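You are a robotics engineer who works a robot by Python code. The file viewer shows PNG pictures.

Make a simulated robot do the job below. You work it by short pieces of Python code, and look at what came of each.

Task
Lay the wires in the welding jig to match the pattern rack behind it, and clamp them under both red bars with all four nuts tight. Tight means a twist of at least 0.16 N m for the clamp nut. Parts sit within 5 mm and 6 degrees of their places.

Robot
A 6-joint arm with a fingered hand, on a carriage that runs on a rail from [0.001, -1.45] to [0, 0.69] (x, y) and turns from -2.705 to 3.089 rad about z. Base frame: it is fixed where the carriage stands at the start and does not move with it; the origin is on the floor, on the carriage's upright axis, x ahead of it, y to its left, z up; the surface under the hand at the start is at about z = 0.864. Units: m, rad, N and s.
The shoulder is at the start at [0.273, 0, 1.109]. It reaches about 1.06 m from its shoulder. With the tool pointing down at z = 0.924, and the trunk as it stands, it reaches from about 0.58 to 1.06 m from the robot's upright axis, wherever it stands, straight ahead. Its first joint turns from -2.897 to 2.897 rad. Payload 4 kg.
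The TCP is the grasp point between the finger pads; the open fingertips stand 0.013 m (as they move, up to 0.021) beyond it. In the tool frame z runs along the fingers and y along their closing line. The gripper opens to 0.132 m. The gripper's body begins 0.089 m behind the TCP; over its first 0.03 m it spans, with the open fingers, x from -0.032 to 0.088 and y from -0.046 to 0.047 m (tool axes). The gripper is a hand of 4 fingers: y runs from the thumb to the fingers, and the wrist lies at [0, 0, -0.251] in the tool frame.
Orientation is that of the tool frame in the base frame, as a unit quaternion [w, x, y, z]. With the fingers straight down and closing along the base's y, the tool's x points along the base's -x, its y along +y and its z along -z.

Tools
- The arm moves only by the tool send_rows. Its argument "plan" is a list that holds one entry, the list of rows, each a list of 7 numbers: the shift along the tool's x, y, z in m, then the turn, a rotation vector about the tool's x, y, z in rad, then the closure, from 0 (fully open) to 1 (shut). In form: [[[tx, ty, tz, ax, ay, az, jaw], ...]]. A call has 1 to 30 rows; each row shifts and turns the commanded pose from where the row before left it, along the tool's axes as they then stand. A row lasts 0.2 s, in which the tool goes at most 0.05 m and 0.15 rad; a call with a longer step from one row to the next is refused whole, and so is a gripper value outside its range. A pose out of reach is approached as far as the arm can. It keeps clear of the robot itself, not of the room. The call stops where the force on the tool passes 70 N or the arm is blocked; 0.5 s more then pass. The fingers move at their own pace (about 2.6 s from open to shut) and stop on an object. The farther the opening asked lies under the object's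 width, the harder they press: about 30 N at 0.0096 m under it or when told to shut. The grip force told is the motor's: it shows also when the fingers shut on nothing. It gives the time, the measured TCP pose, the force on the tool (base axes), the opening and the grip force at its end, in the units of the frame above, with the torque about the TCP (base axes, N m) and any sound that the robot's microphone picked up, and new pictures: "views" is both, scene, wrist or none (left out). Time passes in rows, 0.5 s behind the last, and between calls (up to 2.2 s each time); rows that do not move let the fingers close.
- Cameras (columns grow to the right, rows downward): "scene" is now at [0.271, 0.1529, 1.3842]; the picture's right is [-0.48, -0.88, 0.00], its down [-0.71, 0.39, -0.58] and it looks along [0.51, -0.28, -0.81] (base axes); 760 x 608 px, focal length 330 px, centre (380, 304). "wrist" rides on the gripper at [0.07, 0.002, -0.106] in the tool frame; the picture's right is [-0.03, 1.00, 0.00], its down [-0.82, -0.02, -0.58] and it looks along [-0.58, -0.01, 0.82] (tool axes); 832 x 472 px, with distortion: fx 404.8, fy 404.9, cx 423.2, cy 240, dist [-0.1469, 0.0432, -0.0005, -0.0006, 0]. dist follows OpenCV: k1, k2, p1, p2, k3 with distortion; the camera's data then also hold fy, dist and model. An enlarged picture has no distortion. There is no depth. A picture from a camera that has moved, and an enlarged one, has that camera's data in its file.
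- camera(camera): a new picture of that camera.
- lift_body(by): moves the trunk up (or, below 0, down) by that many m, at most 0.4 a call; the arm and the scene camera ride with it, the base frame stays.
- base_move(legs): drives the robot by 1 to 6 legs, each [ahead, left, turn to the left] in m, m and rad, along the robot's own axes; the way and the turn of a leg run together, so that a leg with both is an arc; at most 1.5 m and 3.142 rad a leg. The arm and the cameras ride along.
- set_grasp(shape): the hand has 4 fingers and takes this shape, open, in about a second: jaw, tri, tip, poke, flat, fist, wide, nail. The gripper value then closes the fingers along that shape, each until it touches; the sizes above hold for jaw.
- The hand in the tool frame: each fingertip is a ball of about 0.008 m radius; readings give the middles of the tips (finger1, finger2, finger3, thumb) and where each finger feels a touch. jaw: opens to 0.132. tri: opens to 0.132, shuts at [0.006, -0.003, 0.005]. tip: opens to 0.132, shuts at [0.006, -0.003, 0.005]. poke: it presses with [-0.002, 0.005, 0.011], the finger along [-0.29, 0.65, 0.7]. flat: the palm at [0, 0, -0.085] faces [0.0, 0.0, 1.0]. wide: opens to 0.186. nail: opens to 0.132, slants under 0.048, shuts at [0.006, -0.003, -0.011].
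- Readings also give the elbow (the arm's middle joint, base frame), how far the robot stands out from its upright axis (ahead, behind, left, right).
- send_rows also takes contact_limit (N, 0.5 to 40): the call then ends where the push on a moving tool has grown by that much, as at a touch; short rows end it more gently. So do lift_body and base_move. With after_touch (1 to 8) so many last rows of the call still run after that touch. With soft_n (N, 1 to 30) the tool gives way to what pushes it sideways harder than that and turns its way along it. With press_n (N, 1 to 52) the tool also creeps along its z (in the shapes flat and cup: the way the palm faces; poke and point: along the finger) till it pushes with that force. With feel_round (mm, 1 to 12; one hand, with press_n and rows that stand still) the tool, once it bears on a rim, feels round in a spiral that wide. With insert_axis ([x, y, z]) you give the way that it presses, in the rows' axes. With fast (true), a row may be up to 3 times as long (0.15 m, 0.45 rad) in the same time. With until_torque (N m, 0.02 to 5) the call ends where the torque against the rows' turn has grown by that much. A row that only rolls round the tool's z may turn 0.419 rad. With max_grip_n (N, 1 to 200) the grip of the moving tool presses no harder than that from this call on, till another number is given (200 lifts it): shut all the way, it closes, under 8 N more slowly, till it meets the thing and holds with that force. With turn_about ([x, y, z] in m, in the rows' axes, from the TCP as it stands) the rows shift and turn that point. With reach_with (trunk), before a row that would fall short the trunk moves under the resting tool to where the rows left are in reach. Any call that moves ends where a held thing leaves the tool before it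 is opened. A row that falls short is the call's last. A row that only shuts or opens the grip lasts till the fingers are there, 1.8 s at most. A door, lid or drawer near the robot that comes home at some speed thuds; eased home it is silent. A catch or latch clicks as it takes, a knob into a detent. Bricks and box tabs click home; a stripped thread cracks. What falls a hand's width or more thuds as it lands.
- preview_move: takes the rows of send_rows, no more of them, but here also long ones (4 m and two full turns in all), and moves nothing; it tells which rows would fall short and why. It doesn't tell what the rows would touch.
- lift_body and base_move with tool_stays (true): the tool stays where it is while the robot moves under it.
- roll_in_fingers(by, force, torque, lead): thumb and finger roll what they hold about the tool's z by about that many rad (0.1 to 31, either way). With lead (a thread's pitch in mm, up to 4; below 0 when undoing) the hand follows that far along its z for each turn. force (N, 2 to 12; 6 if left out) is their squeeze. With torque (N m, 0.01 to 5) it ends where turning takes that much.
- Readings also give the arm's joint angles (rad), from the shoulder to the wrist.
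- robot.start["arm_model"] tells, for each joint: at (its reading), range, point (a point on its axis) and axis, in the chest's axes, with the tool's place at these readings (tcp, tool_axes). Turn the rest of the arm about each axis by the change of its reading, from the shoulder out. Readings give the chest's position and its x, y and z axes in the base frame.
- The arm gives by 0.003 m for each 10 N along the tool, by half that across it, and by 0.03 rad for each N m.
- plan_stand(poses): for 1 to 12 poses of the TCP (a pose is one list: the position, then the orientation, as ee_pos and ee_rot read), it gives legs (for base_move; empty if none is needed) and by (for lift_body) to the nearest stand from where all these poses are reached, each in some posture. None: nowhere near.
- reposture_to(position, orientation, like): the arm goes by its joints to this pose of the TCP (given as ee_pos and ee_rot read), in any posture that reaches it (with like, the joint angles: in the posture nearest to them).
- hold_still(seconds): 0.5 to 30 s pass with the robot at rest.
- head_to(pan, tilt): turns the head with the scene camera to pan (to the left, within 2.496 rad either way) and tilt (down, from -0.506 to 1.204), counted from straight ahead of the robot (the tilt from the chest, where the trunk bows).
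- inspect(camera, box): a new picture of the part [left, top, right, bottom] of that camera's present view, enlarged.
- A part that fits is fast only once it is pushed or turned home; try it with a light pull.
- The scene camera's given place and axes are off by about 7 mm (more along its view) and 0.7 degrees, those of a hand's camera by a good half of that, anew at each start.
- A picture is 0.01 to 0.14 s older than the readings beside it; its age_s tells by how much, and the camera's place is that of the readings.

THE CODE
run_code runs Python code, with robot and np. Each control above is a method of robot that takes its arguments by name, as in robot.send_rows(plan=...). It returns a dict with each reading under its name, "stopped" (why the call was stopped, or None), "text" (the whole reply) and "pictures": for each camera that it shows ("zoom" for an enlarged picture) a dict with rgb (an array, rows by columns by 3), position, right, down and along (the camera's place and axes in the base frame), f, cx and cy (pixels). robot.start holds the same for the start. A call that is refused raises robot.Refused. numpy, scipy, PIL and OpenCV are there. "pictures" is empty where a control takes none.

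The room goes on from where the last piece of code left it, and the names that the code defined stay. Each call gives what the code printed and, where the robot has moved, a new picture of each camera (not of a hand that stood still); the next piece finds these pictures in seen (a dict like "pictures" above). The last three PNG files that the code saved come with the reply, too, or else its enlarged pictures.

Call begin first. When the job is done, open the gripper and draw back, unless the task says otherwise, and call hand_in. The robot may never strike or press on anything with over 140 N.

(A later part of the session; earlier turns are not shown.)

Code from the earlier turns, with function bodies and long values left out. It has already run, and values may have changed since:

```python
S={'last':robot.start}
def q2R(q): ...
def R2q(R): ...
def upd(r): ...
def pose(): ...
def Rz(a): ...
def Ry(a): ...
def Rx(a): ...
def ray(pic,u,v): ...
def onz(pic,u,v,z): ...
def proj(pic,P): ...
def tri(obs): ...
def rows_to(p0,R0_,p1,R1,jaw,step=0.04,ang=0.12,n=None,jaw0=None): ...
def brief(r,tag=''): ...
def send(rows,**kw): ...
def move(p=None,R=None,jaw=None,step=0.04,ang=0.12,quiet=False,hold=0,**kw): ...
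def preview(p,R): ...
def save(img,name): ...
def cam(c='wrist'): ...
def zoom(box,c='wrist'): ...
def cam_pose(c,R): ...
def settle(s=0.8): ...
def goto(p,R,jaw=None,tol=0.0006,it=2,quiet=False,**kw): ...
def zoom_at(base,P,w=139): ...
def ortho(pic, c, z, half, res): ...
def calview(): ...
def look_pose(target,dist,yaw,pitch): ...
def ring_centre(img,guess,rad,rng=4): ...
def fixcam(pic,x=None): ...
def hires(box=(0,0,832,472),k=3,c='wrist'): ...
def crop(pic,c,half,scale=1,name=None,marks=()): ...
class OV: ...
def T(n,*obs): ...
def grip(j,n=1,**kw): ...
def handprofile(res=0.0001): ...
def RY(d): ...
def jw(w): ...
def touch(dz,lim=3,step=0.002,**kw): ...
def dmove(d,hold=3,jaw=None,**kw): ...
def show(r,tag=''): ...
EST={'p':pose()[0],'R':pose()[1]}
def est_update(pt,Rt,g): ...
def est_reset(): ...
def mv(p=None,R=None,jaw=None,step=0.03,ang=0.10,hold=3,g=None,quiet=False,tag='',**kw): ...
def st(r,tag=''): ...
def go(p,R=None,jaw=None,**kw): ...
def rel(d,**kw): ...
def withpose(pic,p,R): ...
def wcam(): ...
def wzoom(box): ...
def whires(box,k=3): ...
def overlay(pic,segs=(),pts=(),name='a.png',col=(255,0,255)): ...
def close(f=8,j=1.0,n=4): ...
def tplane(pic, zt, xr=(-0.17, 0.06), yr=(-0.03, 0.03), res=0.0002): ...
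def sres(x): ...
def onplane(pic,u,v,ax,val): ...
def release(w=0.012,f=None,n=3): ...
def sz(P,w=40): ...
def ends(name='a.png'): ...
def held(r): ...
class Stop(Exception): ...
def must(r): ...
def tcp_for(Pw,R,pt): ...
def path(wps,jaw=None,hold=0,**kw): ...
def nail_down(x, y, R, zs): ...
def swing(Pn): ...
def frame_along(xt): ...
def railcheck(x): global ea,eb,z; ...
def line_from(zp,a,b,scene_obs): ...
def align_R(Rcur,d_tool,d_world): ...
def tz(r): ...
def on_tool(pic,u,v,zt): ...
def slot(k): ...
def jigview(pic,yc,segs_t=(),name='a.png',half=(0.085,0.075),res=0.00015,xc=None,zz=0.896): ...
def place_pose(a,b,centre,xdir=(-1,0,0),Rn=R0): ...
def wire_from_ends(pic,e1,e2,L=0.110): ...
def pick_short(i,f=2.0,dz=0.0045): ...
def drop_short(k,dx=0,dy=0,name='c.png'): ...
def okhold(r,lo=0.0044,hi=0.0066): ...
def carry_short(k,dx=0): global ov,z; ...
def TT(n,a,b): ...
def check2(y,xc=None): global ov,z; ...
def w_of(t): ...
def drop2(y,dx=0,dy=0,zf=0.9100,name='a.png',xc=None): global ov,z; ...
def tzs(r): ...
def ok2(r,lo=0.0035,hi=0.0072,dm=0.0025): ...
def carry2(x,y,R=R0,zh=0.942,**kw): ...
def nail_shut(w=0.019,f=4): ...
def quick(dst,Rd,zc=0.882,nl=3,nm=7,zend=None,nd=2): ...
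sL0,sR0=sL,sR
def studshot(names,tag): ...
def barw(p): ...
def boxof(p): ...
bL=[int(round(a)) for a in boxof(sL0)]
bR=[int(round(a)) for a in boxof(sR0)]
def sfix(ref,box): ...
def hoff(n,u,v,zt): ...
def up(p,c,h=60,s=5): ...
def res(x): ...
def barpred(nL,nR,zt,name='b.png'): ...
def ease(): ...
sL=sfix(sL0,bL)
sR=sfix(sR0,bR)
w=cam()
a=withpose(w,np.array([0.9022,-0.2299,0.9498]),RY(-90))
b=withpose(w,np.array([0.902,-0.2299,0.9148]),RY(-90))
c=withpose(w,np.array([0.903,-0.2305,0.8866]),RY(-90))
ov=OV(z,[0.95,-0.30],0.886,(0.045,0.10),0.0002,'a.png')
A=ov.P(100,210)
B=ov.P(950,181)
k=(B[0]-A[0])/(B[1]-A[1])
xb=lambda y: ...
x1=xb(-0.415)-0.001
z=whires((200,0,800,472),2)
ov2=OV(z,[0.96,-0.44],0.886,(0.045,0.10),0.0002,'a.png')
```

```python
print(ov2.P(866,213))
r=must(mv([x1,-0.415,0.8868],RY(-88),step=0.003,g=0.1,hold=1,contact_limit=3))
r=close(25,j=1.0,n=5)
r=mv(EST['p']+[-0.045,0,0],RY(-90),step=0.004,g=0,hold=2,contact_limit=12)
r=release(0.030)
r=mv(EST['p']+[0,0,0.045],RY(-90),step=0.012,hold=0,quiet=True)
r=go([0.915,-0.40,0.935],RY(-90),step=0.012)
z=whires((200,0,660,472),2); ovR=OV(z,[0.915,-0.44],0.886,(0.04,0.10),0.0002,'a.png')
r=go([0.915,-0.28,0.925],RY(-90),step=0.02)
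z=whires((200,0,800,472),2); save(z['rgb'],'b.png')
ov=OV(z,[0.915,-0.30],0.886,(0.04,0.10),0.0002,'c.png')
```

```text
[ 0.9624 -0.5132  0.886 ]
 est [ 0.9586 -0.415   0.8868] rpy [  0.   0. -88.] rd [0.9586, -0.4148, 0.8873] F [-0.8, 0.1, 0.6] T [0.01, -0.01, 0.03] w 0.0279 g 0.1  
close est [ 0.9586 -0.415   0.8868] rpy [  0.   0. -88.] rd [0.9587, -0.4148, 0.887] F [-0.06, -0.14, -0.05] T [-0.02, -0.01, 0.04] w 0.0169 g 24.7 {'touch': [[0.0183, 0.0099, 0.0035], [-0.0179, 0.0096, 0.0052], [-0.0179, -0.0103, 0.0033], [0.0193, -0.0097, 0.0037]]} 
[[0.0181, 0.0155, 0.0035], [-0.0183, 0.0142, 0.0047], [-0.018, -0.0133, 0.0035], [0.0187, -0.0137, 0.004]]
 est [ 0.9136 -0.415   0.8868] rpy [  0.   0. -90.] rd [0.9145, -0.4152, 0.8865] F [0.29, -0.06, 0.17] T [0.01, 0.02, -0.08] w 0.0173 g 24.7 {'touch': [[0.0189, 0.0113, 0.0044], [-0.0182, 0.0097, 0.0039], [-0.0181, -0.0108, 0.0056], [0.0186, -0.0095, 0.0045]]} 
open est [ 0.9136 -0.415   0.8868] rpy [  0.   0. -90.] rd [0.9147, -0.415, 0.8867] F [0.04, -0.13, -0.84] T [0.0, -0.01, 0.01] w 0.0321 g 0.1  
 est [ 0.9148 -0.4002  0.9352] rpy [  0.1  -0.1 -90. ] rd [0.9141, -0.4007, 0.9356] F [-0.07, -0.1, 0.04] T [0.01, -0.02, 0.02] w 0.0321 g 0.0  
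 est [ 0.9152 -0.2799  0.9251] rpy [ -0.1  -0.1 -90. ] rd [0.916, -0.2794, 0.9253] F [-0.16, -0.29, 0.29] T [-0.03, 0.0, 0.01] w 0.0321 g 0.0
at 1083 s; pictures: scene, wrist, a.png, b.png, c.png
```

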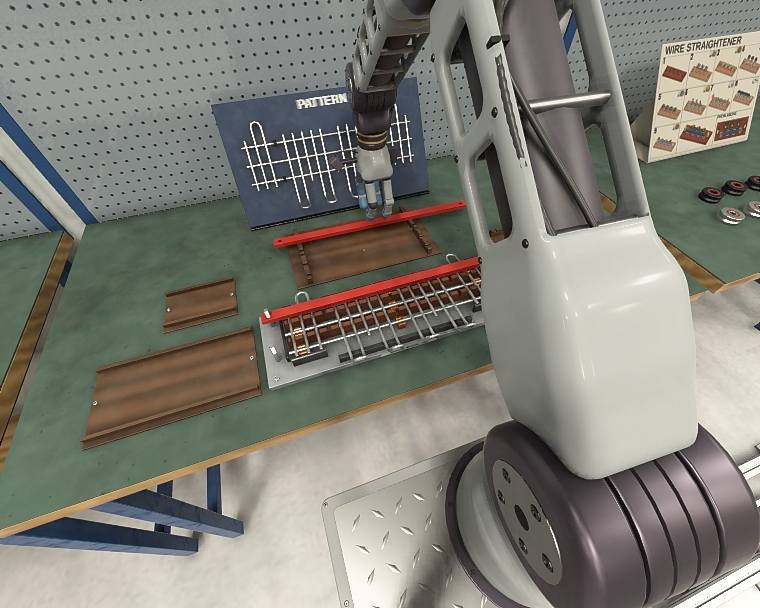

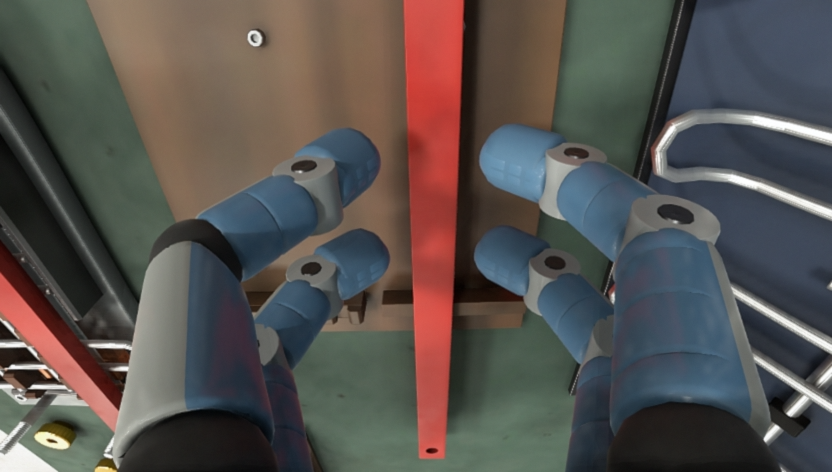

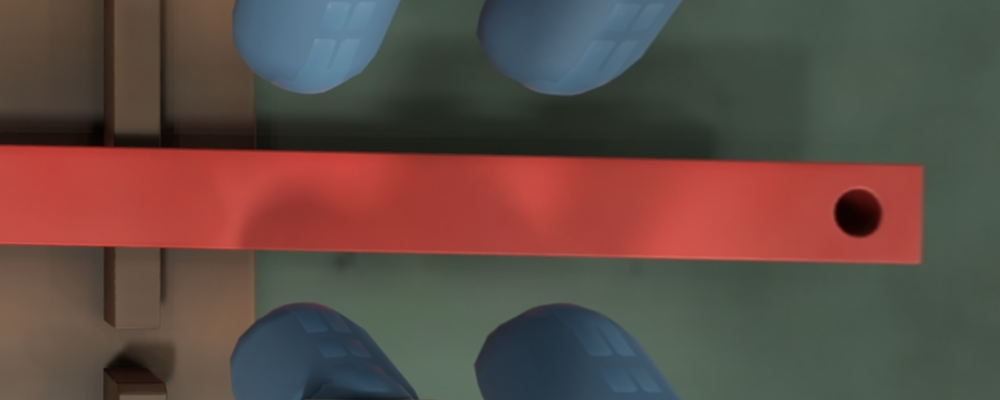

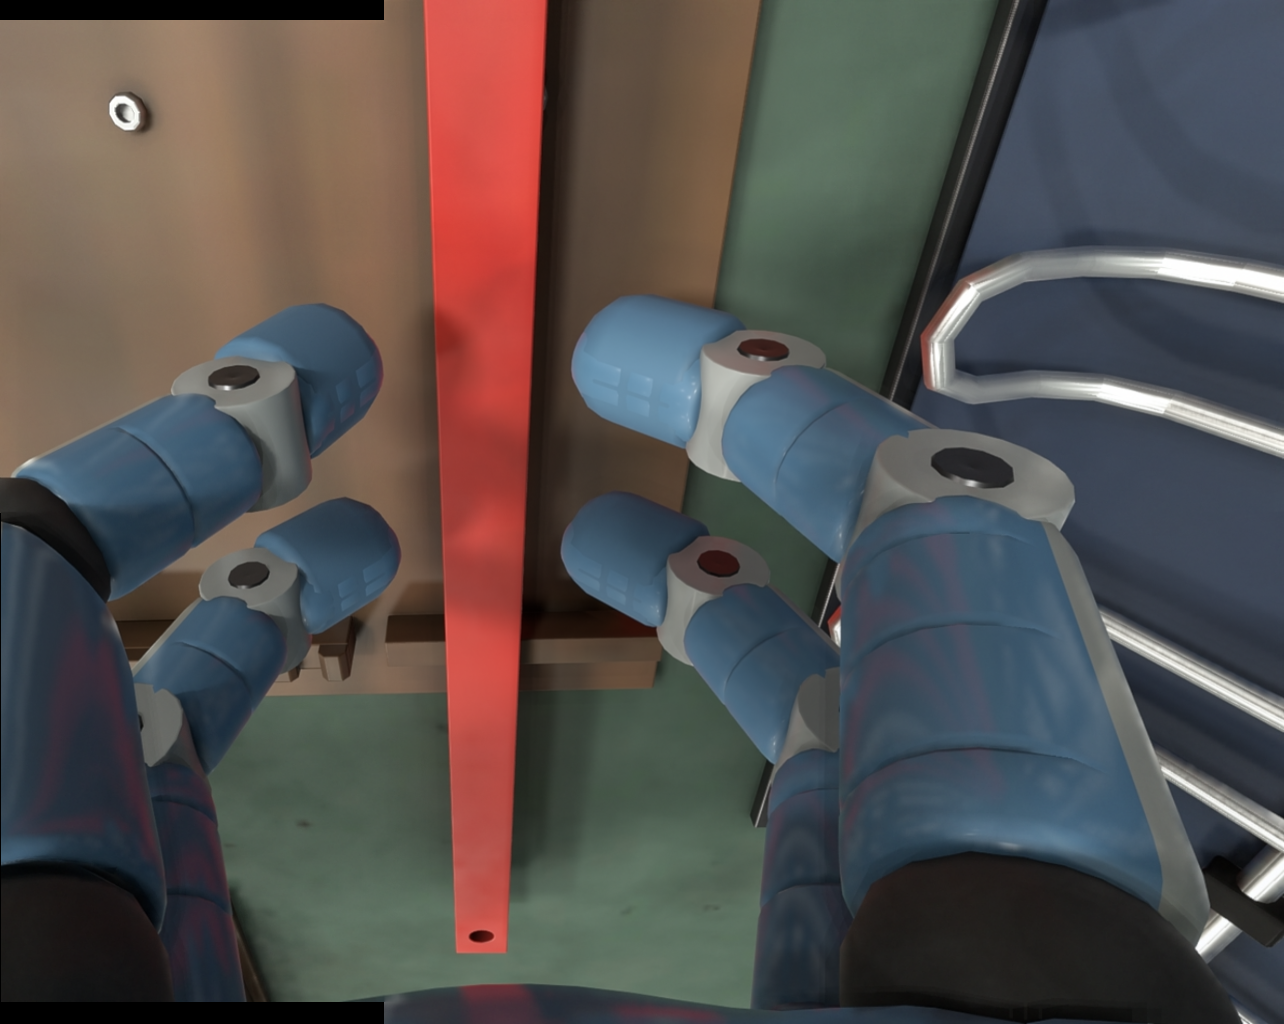

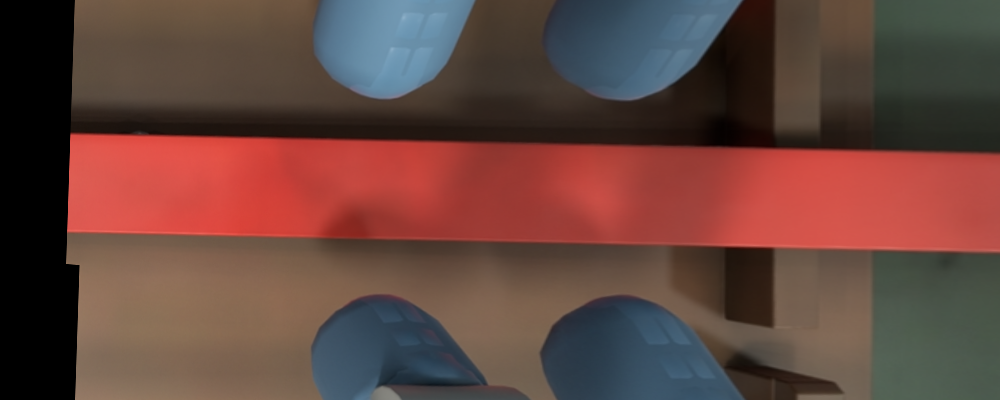

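```python
Rb=RY(-91.2)
r=must(mv([0.9164,-0.2796,0.902],Rb,step=0.008,g=0.1,hold=1,contact_limit=3))
r=must(mv([0.9164,-0.2796,0.8868],Rb,step=0.003,g=0.1,hold=2,contact_limit=3))
r=close(25,j=1.0,n=6); ztop_off=0.886-r['ee_pos'][2]; print(ztop_off)
r=must(mv(EST['p']+[0,0,0.01],step=0.003,g=0,hold=1))
must(mv([0.90,-0.2796,0.965],RY(-90),step=0.01,hold=0,quiet=True))
must(mv([0.6152,-0.2303,0.965],RY(-90),step=0.02,hold=0,quiet=True))
r=go([0.6150,-0.2303,0.939],RY(-90),step=0.006)
sL=sfix(sL0,bL); sR=sfix(sR0,bR)
barpred('FL','FR',EST['p'][2]-0.0005)
z=whires((330,0,560,472),3)
ov=OV(z,[0.6152,-0.29],0.896,(0.035,0.15),0.0002,'a.png')
```

```text
est [ 0.9163 -0.2796  0.9021] rpy [ -0.   -0.  -91.2] rd [0.9158, -0.2799, 0.9033] F [-0.8, -0.3, -1.2] T [-0.01, 0.0, -0.01] w 0.0321 g 0.0  
 est [ 0.9164 -0.2797  0.8867] rpy [ -0.   -0.  -91.2] rd [0.9163, -0.2807, 0.8858] F [-0.27, 0.08, -0.25] T [0.04, 0.0, -0.03] w 0.0321 g 0.0  
close est [ 0.9164 -0.2797  0.8867] rpy [ -0.   -0.  -91.2] rd [0.9157, -0.28, 0.8865] F [0.0, 0.04, 0.09] T [0.05, 0.0, 0.03] w 0.0181 g 24.8 {'touch': [[0.0173, 0.0118, 0.0043], [-0.0178, 0.0105, 0.0039], [-0.0177, -0.0103, 0.0043], [0.0183, -0.0085, 0.004]]} 
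[[0.0176, 0.0152, 0.0038], [-0.0182, 0.015, 0.0041], [-0.0174, -0.0145, 0.0045], [0.0189, -0.0146, 0.0034]]
-0.0004999999999999449
 est [ 0.9164 -0.2797  0.8967] rpy [ -0.   -0.  -91.2] rd [0.9172, -0.2811, 0.8966] F [-0.2, 0.1, -2.4] T [0.0, -0.01, -0.03] w 0.0181 g 25.3 {'touch': [[0.0185, 0.0114, 0.0043], [-0.018, 0.0096, 0.0039], [-0.0183, -0.0098, 0.0038], [0.0191, -0.0084, 0.0044]]} 
 est [ 0.6147 -0.2304  0.9391] rpy [ -0.    0.1 -90. ] rd [0.6139, -0.2305, 0.9393] F [-0.28, -0.21, -2.53] T [0.02, -0.01, -0.02] w 0.0182 g 24.9 {'touch': [[0.0183, 0.0105, 0.0039], [-0.0179, 0.0099, 0.0033], [-0.0176, -0.0103, 0.0048], [0.0191, -0.009, 0.0042]]}
at 1098 s; pictures: scene, wrist, b.png, a.png
```

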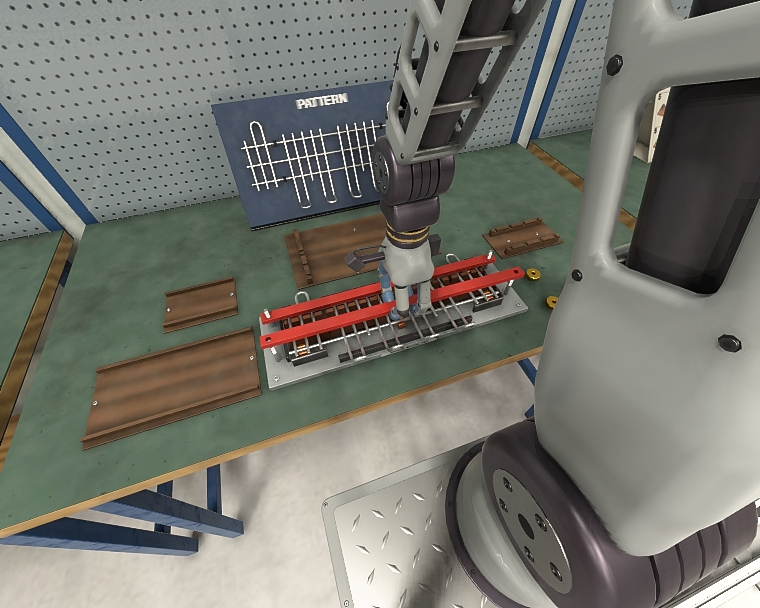

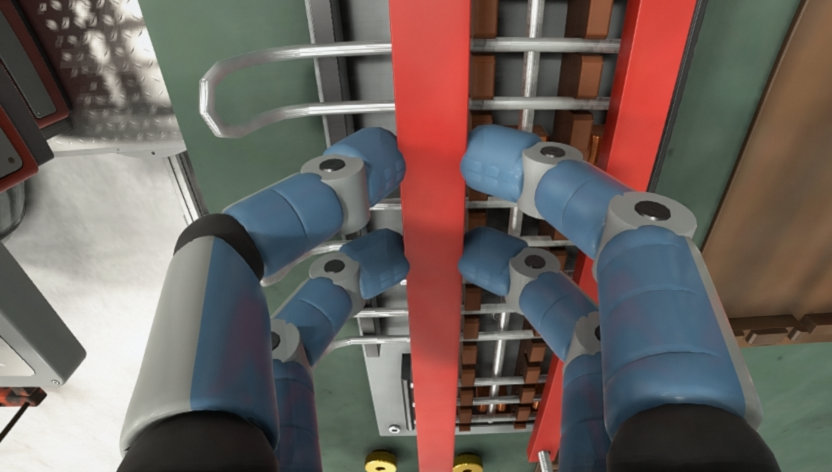

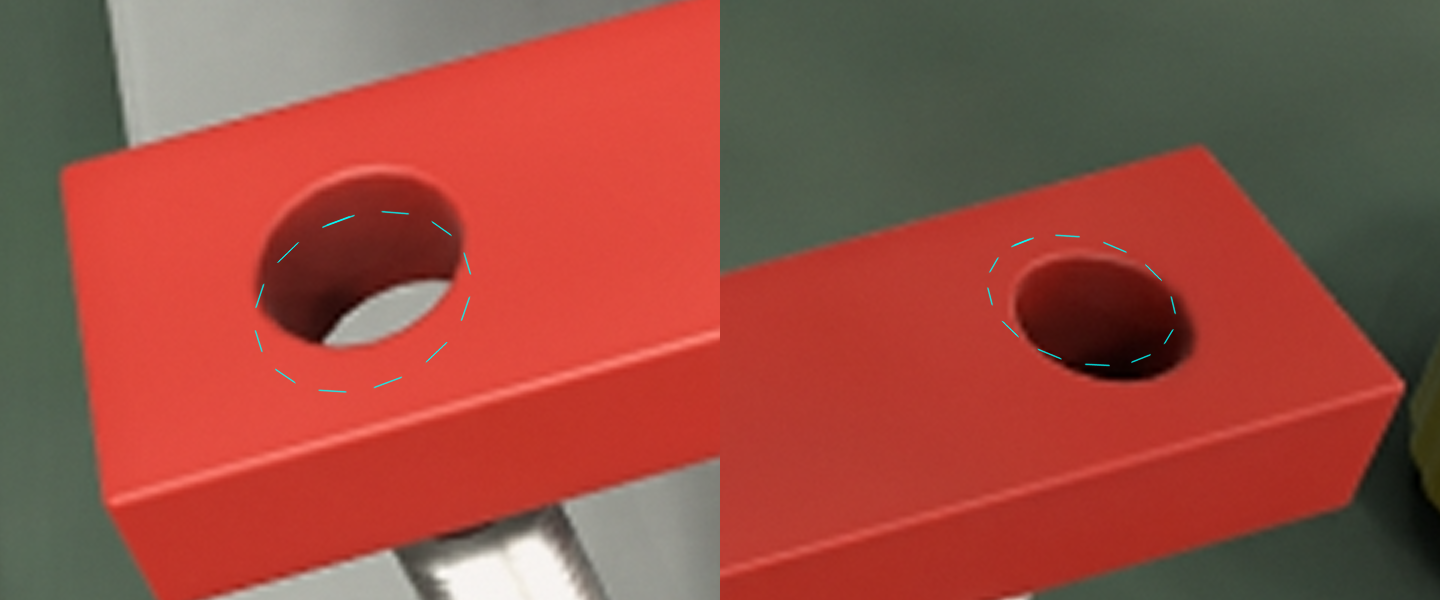

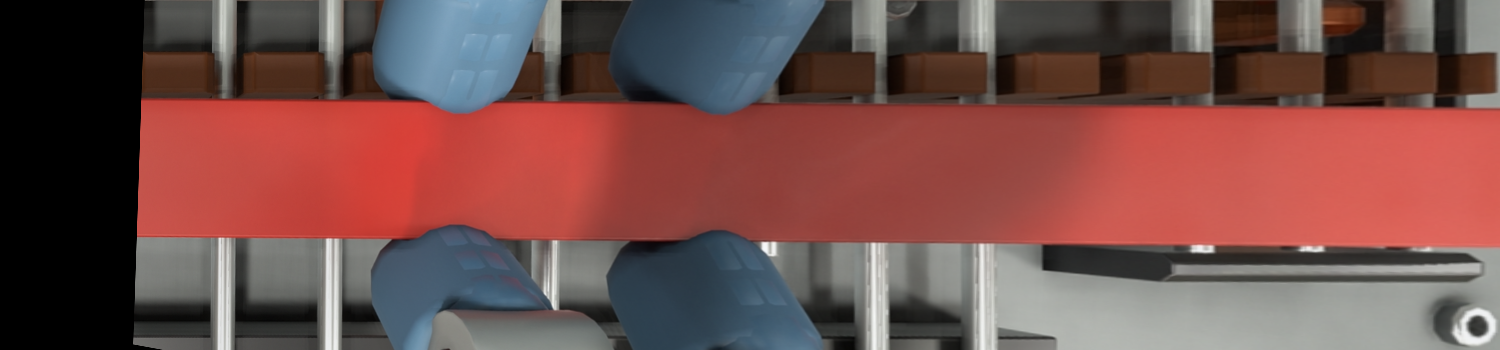

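```python
r=mv(EST['p']+[-0.0003,0.0005,-0.005],Rz(np.radians(0.45))@EST['R'],step=0.002,g=0,hold=2,contact_limit=2)
sL=sfix(sL0,bL); sR=sfix(sR0,bR)
barpred('FL','FR',EST['p'][2]-0.0005)
```

```text
est [ 0.6144 -0.2298  0.9341] rpy [ -0.    0.1 -89.6] rd [0.6139, -0.2301, 0.9333] F [0.5, -0.41, -2.43] T [0.03, 0.0, -0.03] w 0.0182 g 25.0 {'touch': [[0.018, 0.0113, 0.0034], [-0.0178, 0.0102, 0.0036], [-0.0174, -0.0102, 0.0046], [0.0186, -0.0084, 0.0043]]}
at 1099 s; pictures: scene, wrist, b.png
```

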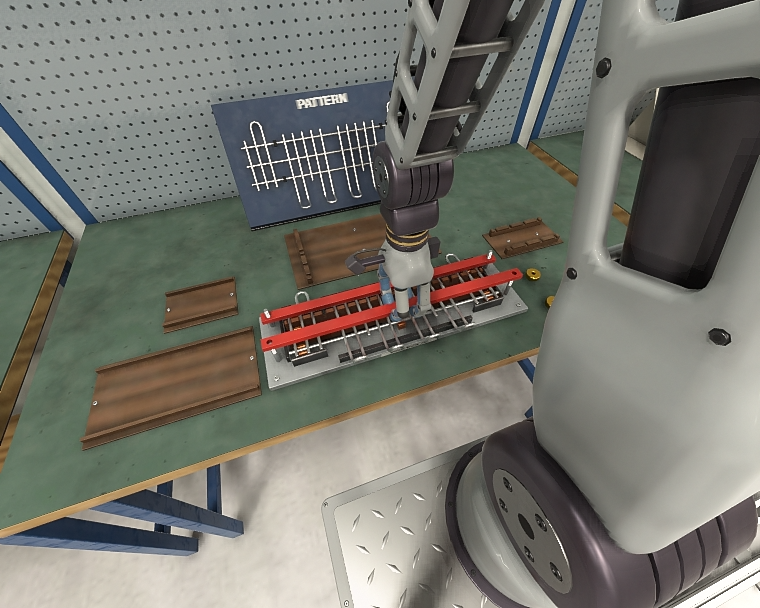

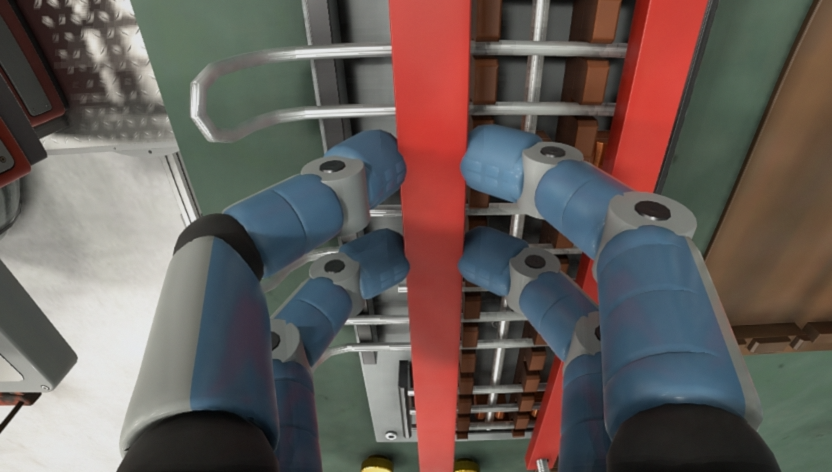

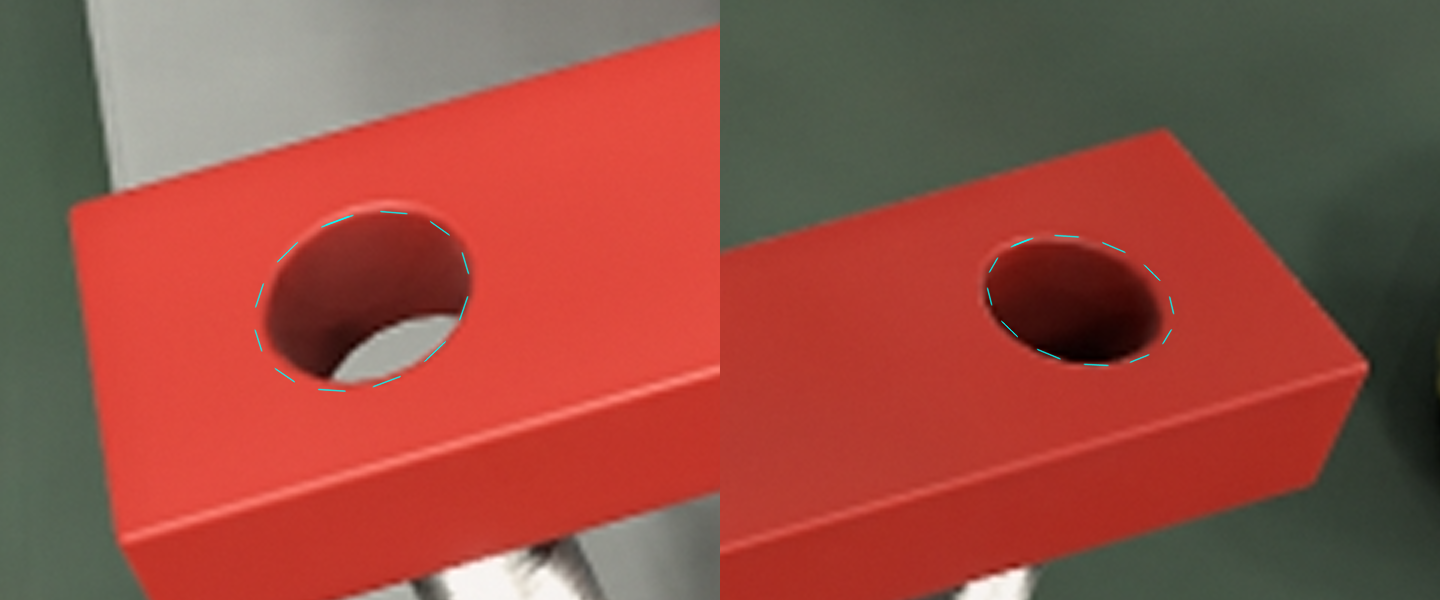

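```python
r=mv([EST['p'][0],EST['p'][1],0.920],EST['R'],step=0.0012,g=0,hold=2,contact_limit=2)
sL=sfix(sL0,bL); sR=sfix(sR0,bR)
barpred('FL','FR',EST['p'][2]-0.0005)
```

```text
est [ 0.6146 -0.2293  0.9256] rpy [  0.    0.3 -89.6] rd [0.6146, -0.2293, 0.9256] F [0.2, -1.1, -3.2] T [0.0, 0.04, 0.01] w 0.0182 g 24.9 {'touch': [[0.0176, 0.0104, 0.0034], [-0.0178, 0.0103, 0.004], [-0.0188, -0.0102, 0.0046], [0.0186, -0.0084, 0.0041]]} stopped in row 7: the force on the tool changed by as much as was asked; the commanded pose now lies on the row's line, as far along as the tool got
at 1101 s; pictures: scene, wrist, b.png
```

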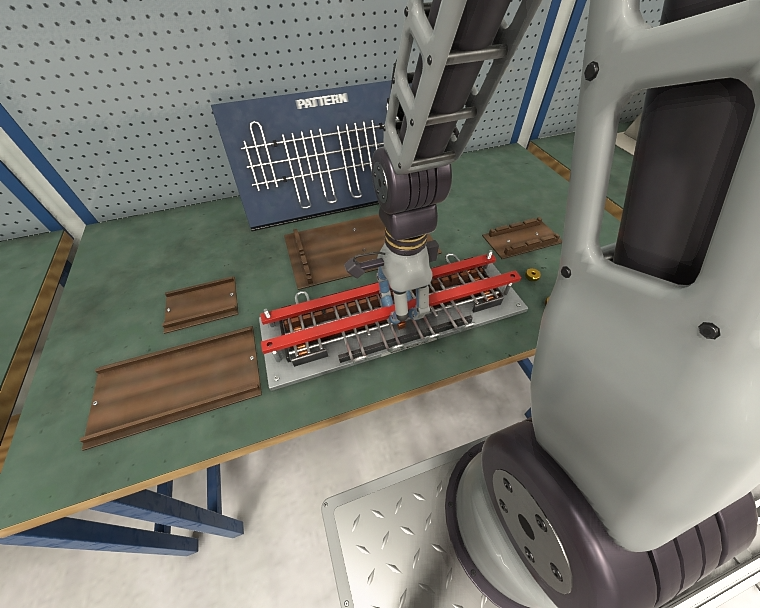

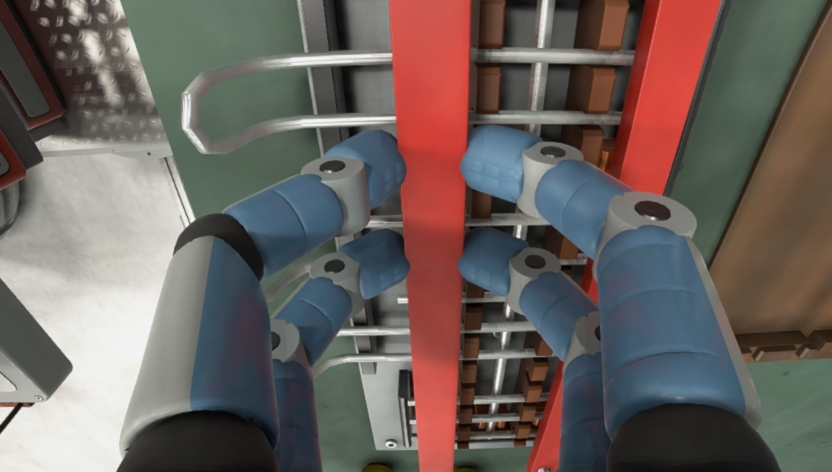

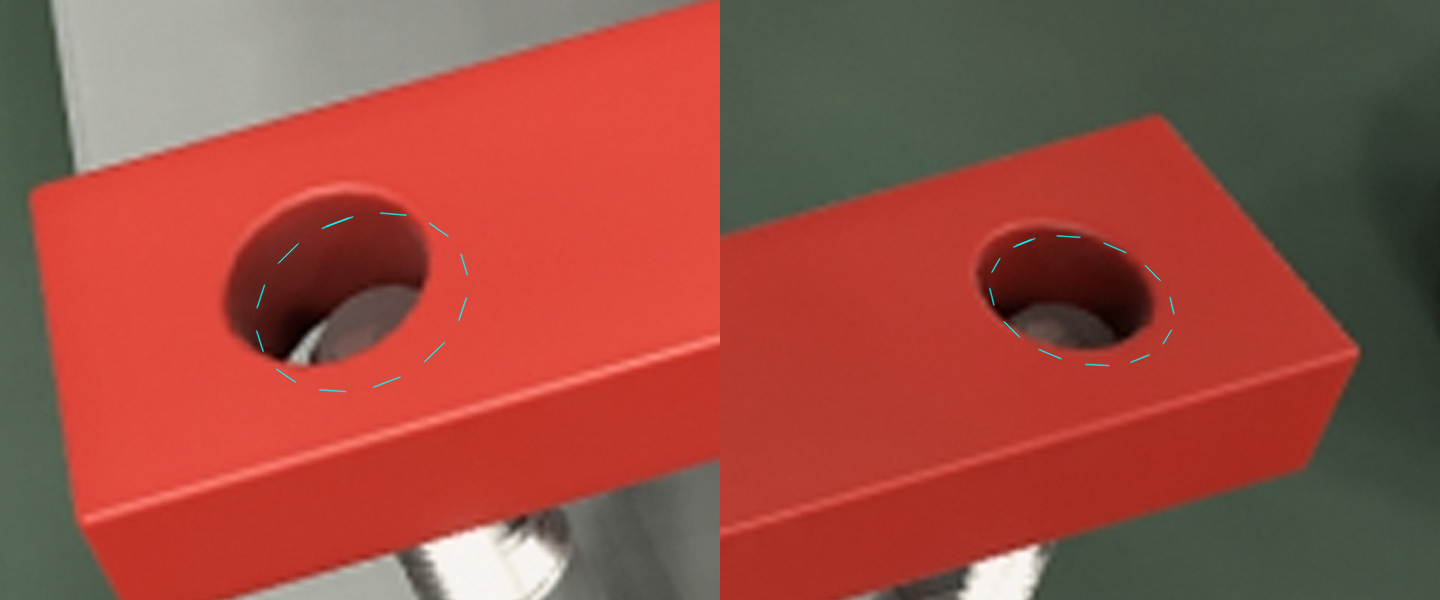

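```python
Rb=RY(-89.6)
r=mv([0.6144,-0.2305,0.923],Rb,step=0.0012,g=0,hold=1,contact_limit=4)
r=mv([0.6144,-0.2305,0.906],Rb,step=0.0015,g=0,hold=2,contact_limit=3)
if EST['p'][2]<0.9125:
    ease()
    r=mv(EST['p']+[0,0,0.06],RY(-90),step=0.01)
sL=sfix(sL0,bL); sR=sfix(sR0,bR)
save(np.hstack([sL['rgb'],sR['rgb']]),'b.png')
```

```text
est [ 0.6144 -0.2305  0.923 ] rpy [  0.    0.  -89.6] rd [0.6142, -0.2311, 0.9251] F [0.3, 0.4, -2.8] T [0.01, 0.0, -0.02] w 0.0182 g 24.6 {'touch': [[0.0178, 0.0113, 0.0037], [-0.018, 0.0098, 0.0048], [-0.0184, -0.01, 0.0044], [0.0175, -0.0088, 0.0036]]} 
 est [ 0.6144 -0.2298  0.9087] rpy [ -0.1  -0.1 -89.5] rd [0.6144, -0.2298, 0.9087] F [-0.67, -0.91, 1.48] T [0.01, 0.01, 0.06] w 0.0183 g 24.6 {'touch': [[0.0178, 0.011, 0.0035], [-0.0181, 0.0104, 0.0044], [-0.018, -0.0108, 0.0046], [0.0194, -0.0091, 0.0038]]} stopped in row 14: the force on the tool changed by as much as was asked; the commanded pose now lies on the row's line, as far along as the tool got
ease 4 est [ 0.6144 -0.2298  0.9087] rpy [ -0.1  -0.1 -89.5] rd [0.6135, -0.2309, 0.9095] F [0.46, 0.13, -0.82] T [-0.02, -0.05, 0.02] w 0.0184 g 4.1 {'touch': [[0.0169, 0.0111, 0.0073], [-0.0175, 0.0116, 0.0069], [-0.0176, -0.0097, 0.0046], [0.0195, -0.0103, 0.0047]]} 
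ease 2 est [ 0.6144 -0.2298  0.9087] rpy [ -0.1  -0.1 -89.5] rd [0.6135, -0.2309, 0.91] F [0.05, 0.3, 0.79] T [-0.02, -0.04, 0.0] w 0.0182 g 2.2 {'touch': [[0.0155, 0.0128, 0.0083], [-0.0171, 0.0134, 0.0097], [-0.0182, -0.0101, 0.0049], [0.0184, -0.0102, 0.0048]]} 
ease 1.2 est [ 0.6144 -0.2298  0.9087] rpy [ -0.1  -0.1 -89.5] rd [0.6147, -0.2308, 0.9093] F [-0.04, 0.38, 1.78] T [0.04, -0.02, -0.06] w 0.018 g 1.1 {'touch': [[0.0156, 0.0144, 0.0091], [-0.0168, 0.0146, 0.0083], [-0.0179, -0.0095, 0.0049], [0.0189, -0.0103, 0.0052]]} 
open est [ 0.6144 -0.2298  0.9087] rpy [ -0.1  -0.1 -89.5] rd [0.6132, -0.2302, 0.9104] F [-0.24, -0.12, 0.6] T [0.01, -0.01, -0.01] w 0.0292 g 0.1  
 est [ 0.6143 -0.2298  0.9686] rpy [ -0.   -0.1 -90. ] rd [0.6142, -0.2298, 0.9681] F [-0.17, 0.45, -0.05] T [0.05, 0.0, 0.01] w 0.0293 g 0.0
at 1114 s; pictures: scene, wrist, b.png
```

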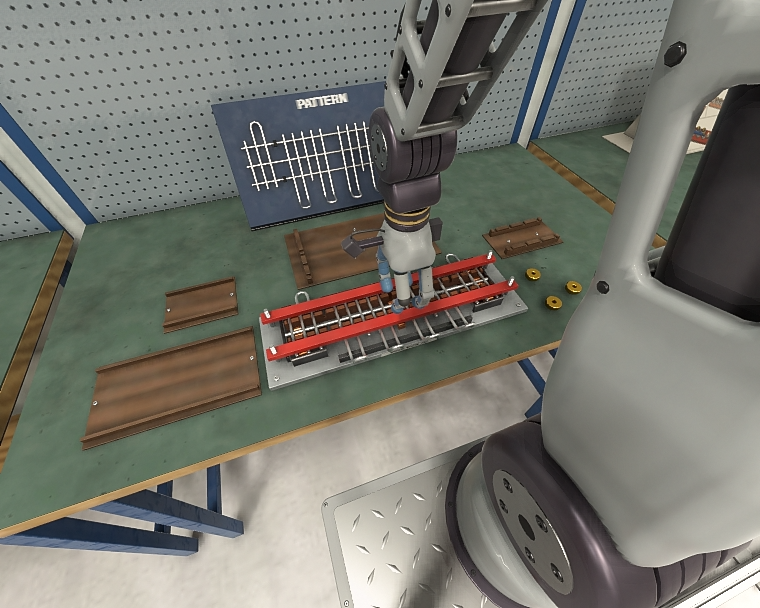

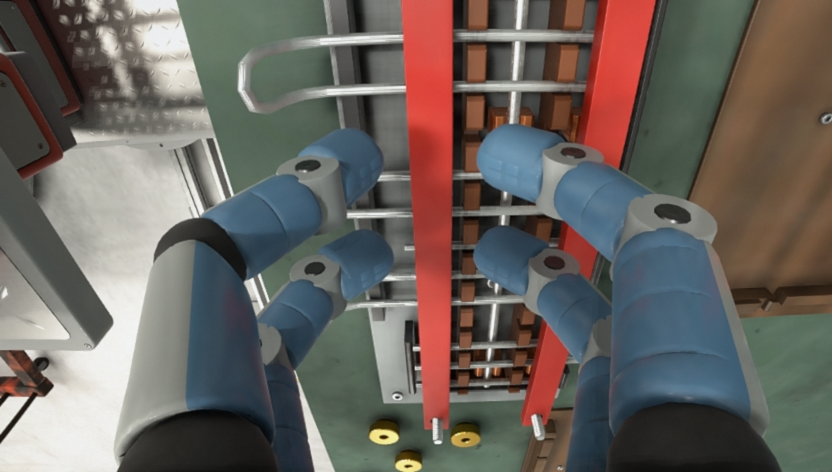

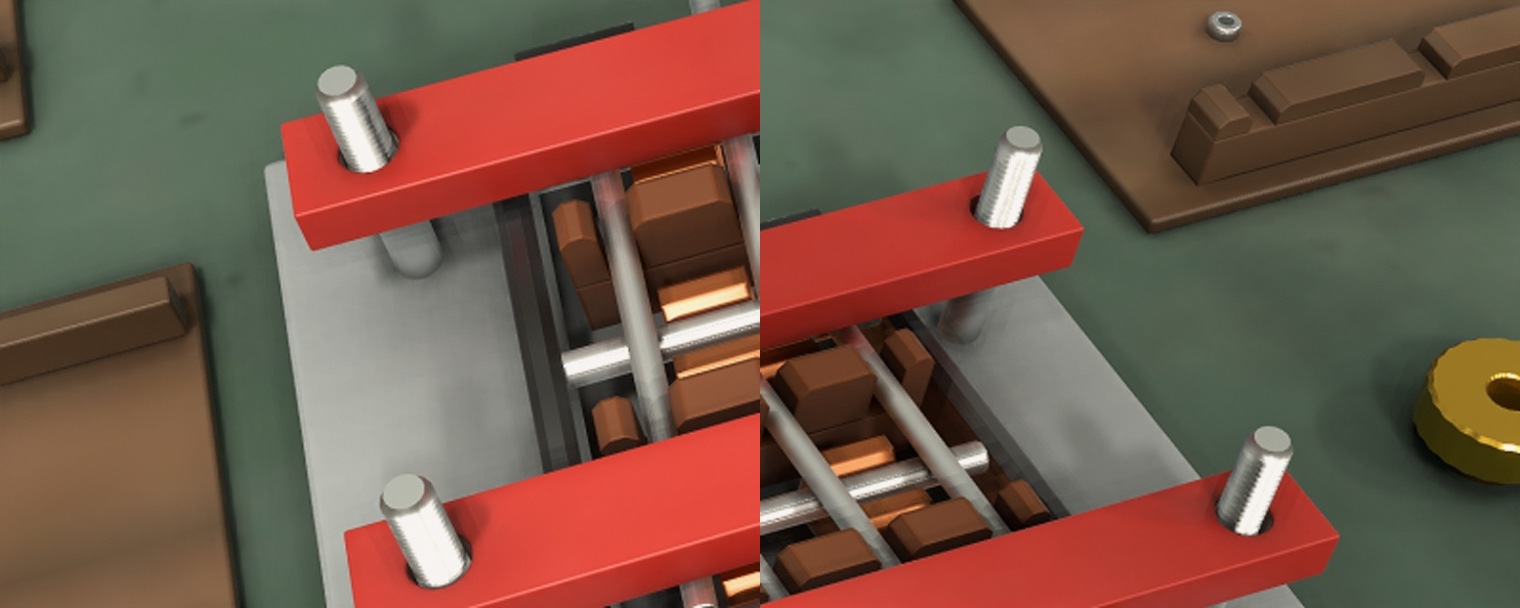

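```python
r=mv([0.62,-0.45,0.99],RY(-90),jaw=jw(0.11),step=0.035,hold=0,quiet=True)
r=go([0.59,-0.56,0.97],RY(-90),step=0.03)
n1=whires((180,0,700,420),3); o1=OV(n1,[0.59,-0.60],0.873,(0.085,0.10),0.0002,'a.png')
r=go([0.59,-0.64,0.97],RY(-90),step=0.03)
n2=whires((180,0,700,420),3); o2=OV(n2,[0.59,-0.60],0.873,(0.085,0.10),0.0002,'b.png')
upd(robot.set_grasp(shape='tip')); S['jaw']=0
r=send([[0,0,0,0,0,0,jw(0.02)]]*4,max_grip_n=10); print(r['gripper_width'],r['fingertips'])
r=send([[0,0,0,0,0,0,1.0]]*4); print(r['gripper_width'],r['fingertips'])
```

```text
est [ 0.5898 -0.5598  0.9696] rpy [ -0.  -0. -90.] rd [0.5894, -0.5592, 0.9686] F [-0.23, -0.06, 0.07] T [0.05, 0.02, 0.01] w 0.1076 g 0.0  
 est [ 0.5902 -0.6398  0.9705] rpy [ -0.  -0. -90.] rd [0.5907, -0.6392, 0.972] F [-0.21, -0.09, -0.03] T [0.03, 0.02, 0.01] w 0.1076 g 0.1  
0.0182 [[0.0183, 0.0179, 0.0057], [-0.0184, 0.0178, 0.0064], [-0.0176, -0.0184, 0.0054], [0.0194, -0.0173, 0.0056]]
0.0001 [[0.0176, 0.0062, 0.0054], [-0.0183, 0.0044, 0.0053], [-0.0177, -0.0055, 0.0042], [0.0188, -0.0055, 0.0052]]
at 1126 s; pictures: scene, wrist, a.png, b.png
```

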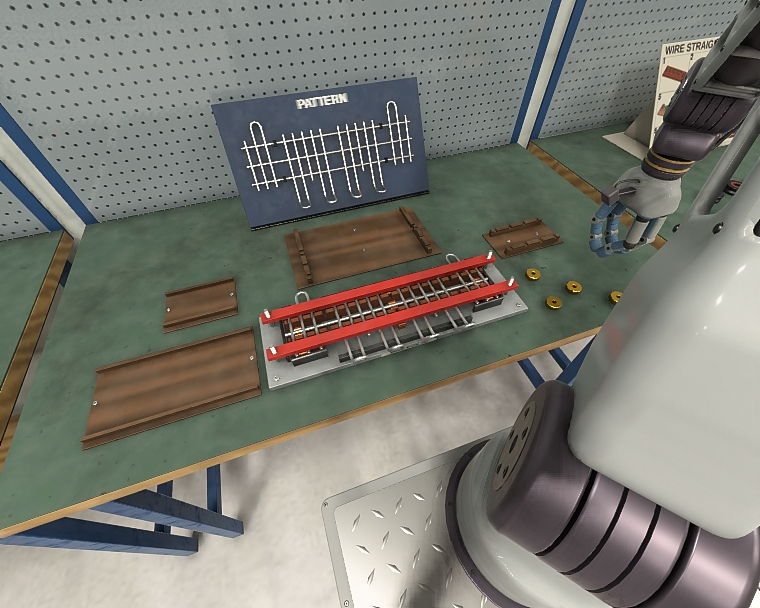

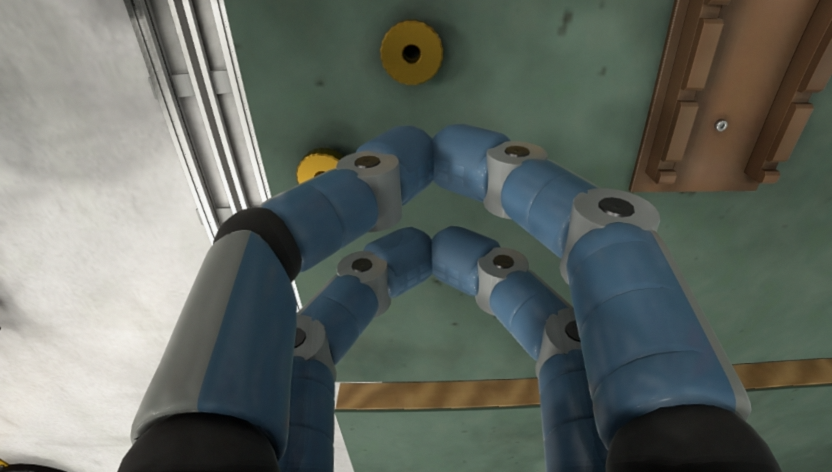

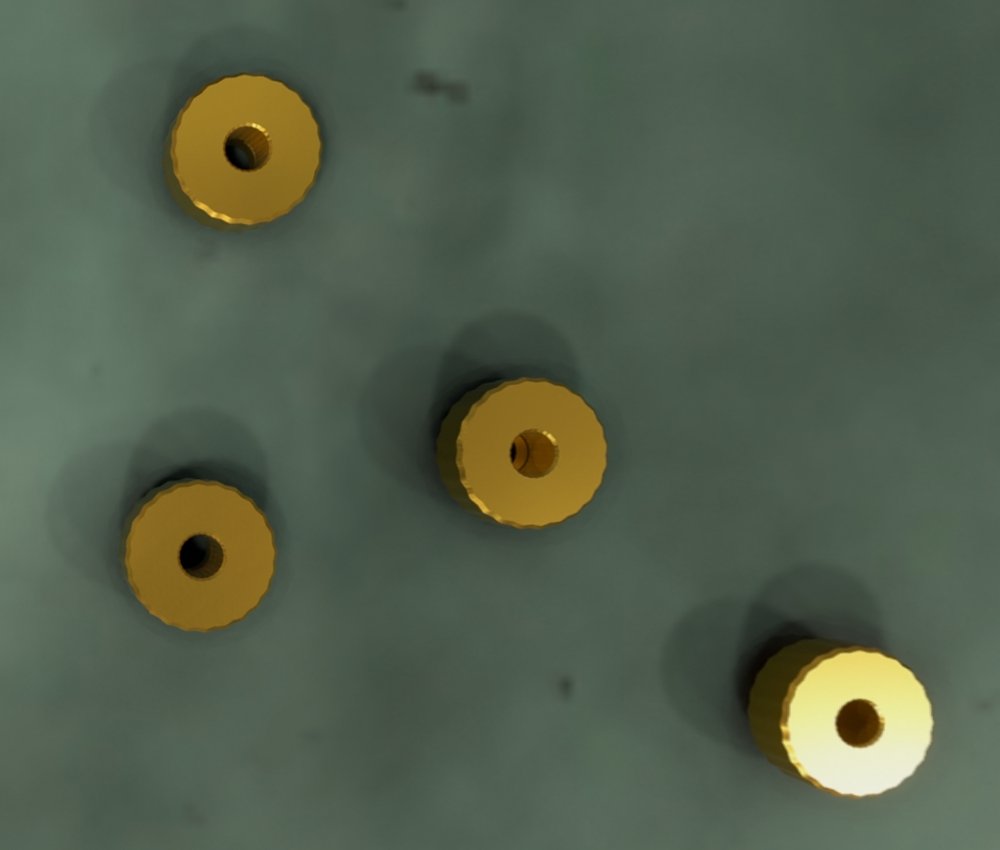

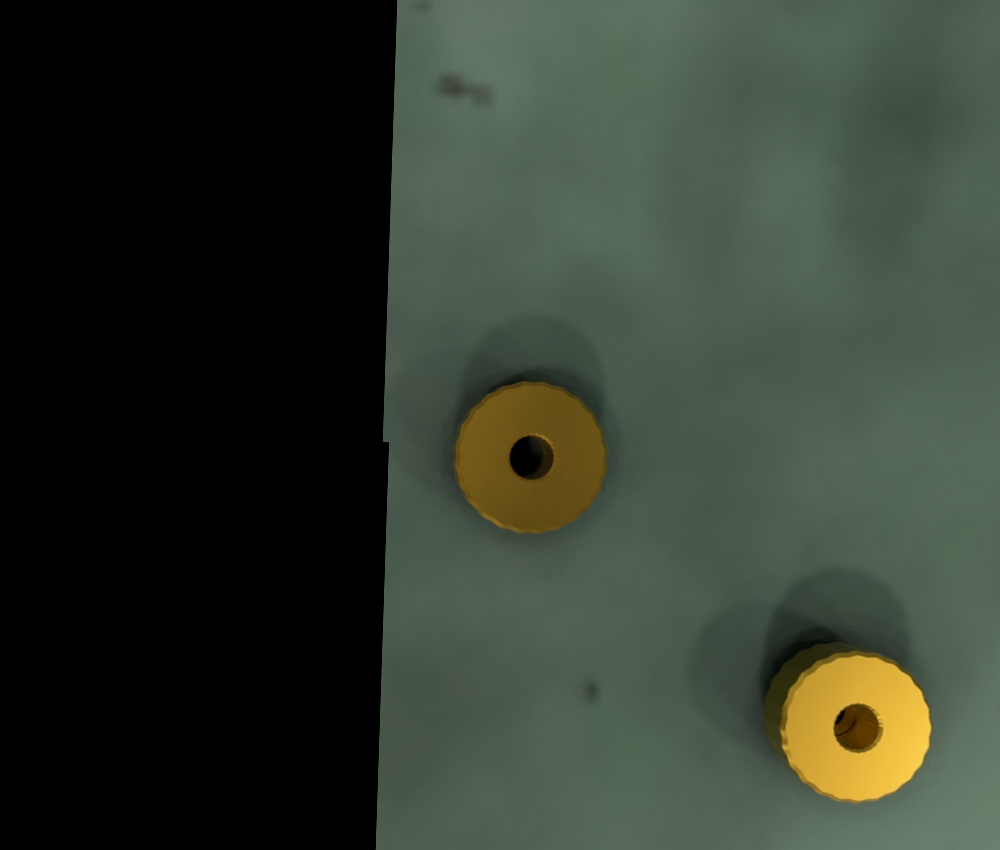

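```python
NUT=[o1.P(246,149),o1.P(200,556),(o1.P(532,453)+o2.P(531,457))/2,(o1.P(858,722)+o2.P(856,727))/2]; print(np.round(NUT,4))
upd(robot.set_grasp(shape='nail')); S['jaw']=0
N=NUT[0]
r=mv([N[0],N[1],0.93],RY(-90),jaw=jw(0.03),step=0.02,hold=4,quiet=True)
r=go([N[0],N[1],0.885],RY(-90),step=0.012)
z=whires((300,60,560,380),3)
ov=OV(z,N[:2],0.8727,(0.035,0.035),0.0001,'a.png')
print(r['fingertips'])
```

```text
[[ 0.6452 -0.5492  0.873 ]
 [ 0.5638 -0.54    0.873 ]
 [ 0.584  -0.6063  0.873 ]
 [ 0.5301 -0.6714  0.873 ]]
 est [ 0.6449 -0.5492  0.8846] rpy [  0.    0.1 -90. ] rd [0.6442, -0.549, 0.8836] F [-0.24, 0.15, 0.18] T [0.0, 0.01, -0.03] w 0.0299 g 0.0  
[[0.0178, 0.0222, -0.0108], [-0.0178, 0.0228, -0.0107], [-0.0189, -0.0226, -0.0106], [0.0194, -0.0236, -0.0109]]
at 1132 s; pictures: scene, wrist, a.png
```

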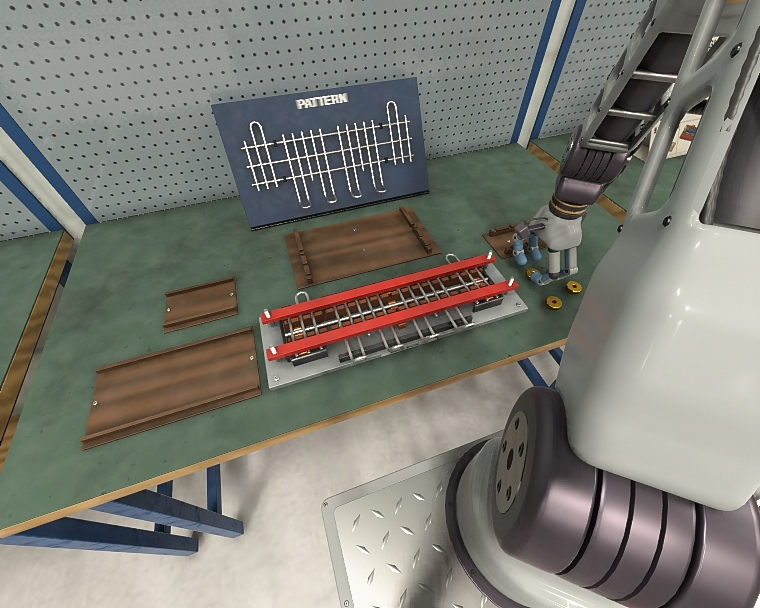

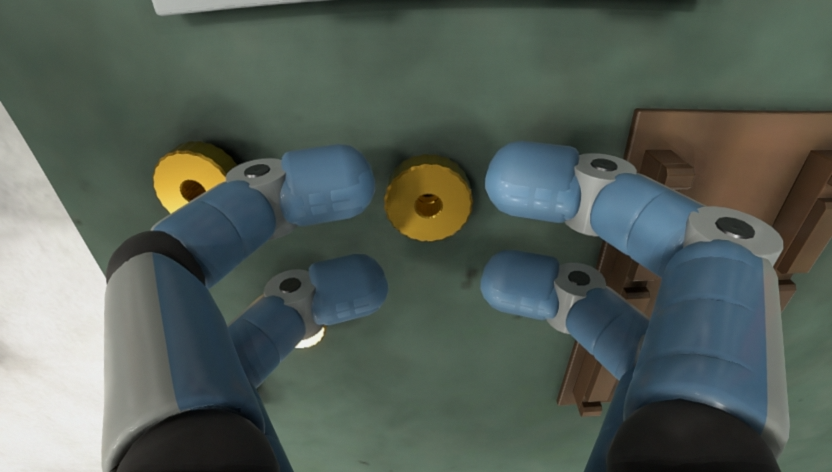

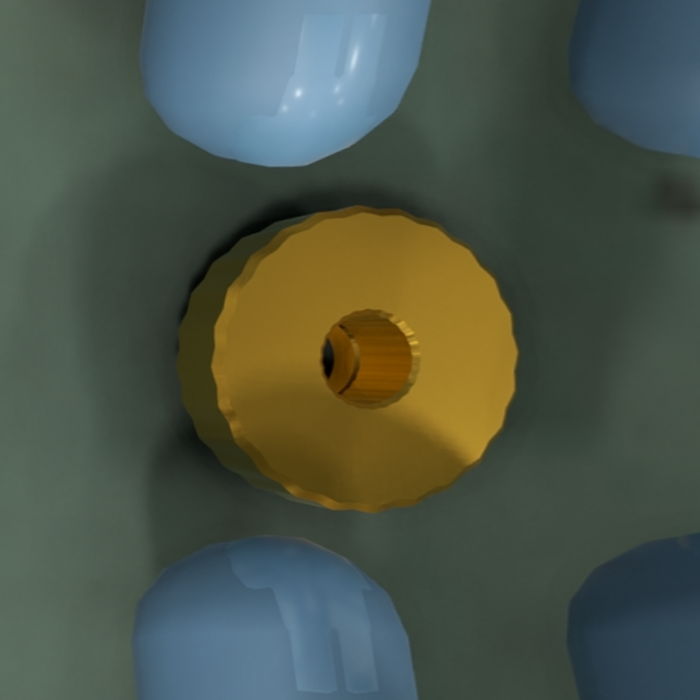

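```python
x,y=N[0]-0.0007,N[1]-0.001
r=mv([x,y,0.8625],RY(-90),step=0.005,contact_limit=3,g=0.1,hold=1)
r=mv([x,y,0.855],RY(-90),step=0.001,contact_limit=2,hold=0)
r=close(10,j=1.0,n=6)
z=whires((300,60,560,380),3); save(z['rgb'],'a.png')
```

```text
est [ 0.6444 -0.5501  0.8625] rpy [  0.    0.1 -90. ] rd [0.6433, -0.5496, 0.8626] F [0.1, -0.6, -0.4] T [0.02, -0.03, 0.0] w 0.0299 g 0.1  
 est [ 0.6435 -0.55    0.8568] rpy [ -0.2  -0.  -90.1] rd [0.6435, -0.55, 0.8568] F [0.0, 0.3, 0.5] T [0.03, -0.01, 0.04] w 0.0303 g 0.1  stopped in row 8: the force on the tool changed by as much as was asked; the commanded pose now lies on the row's line, as far along as the tool got
close est [ 0.6435 -0.55    0.8568] rpy [ -0.2  -0.  -90.1] rd [0.6436, -0.5501, 0.8568] F [-0.08, 0.28, 0.75] T [0.03, -0.01, 0.01] w 0.0033 g 10.0 {'touch': [[0.013, 0.0067, -0.0109], [-0.0131, 0.0037, -0.0114], [-0.0131, -0.0061, -0.0112], [0.0133, -0.009, -0.0107]]} 
[[0.019, 0.0076, -0.0114], [-0.0183, 0.0078, -0.011], [-0.0171, -0.0078, -0.0111], [0.0189, -0.0103, -0.0115]]
at 1138 s; pictures: scene, wrist, a.png
```

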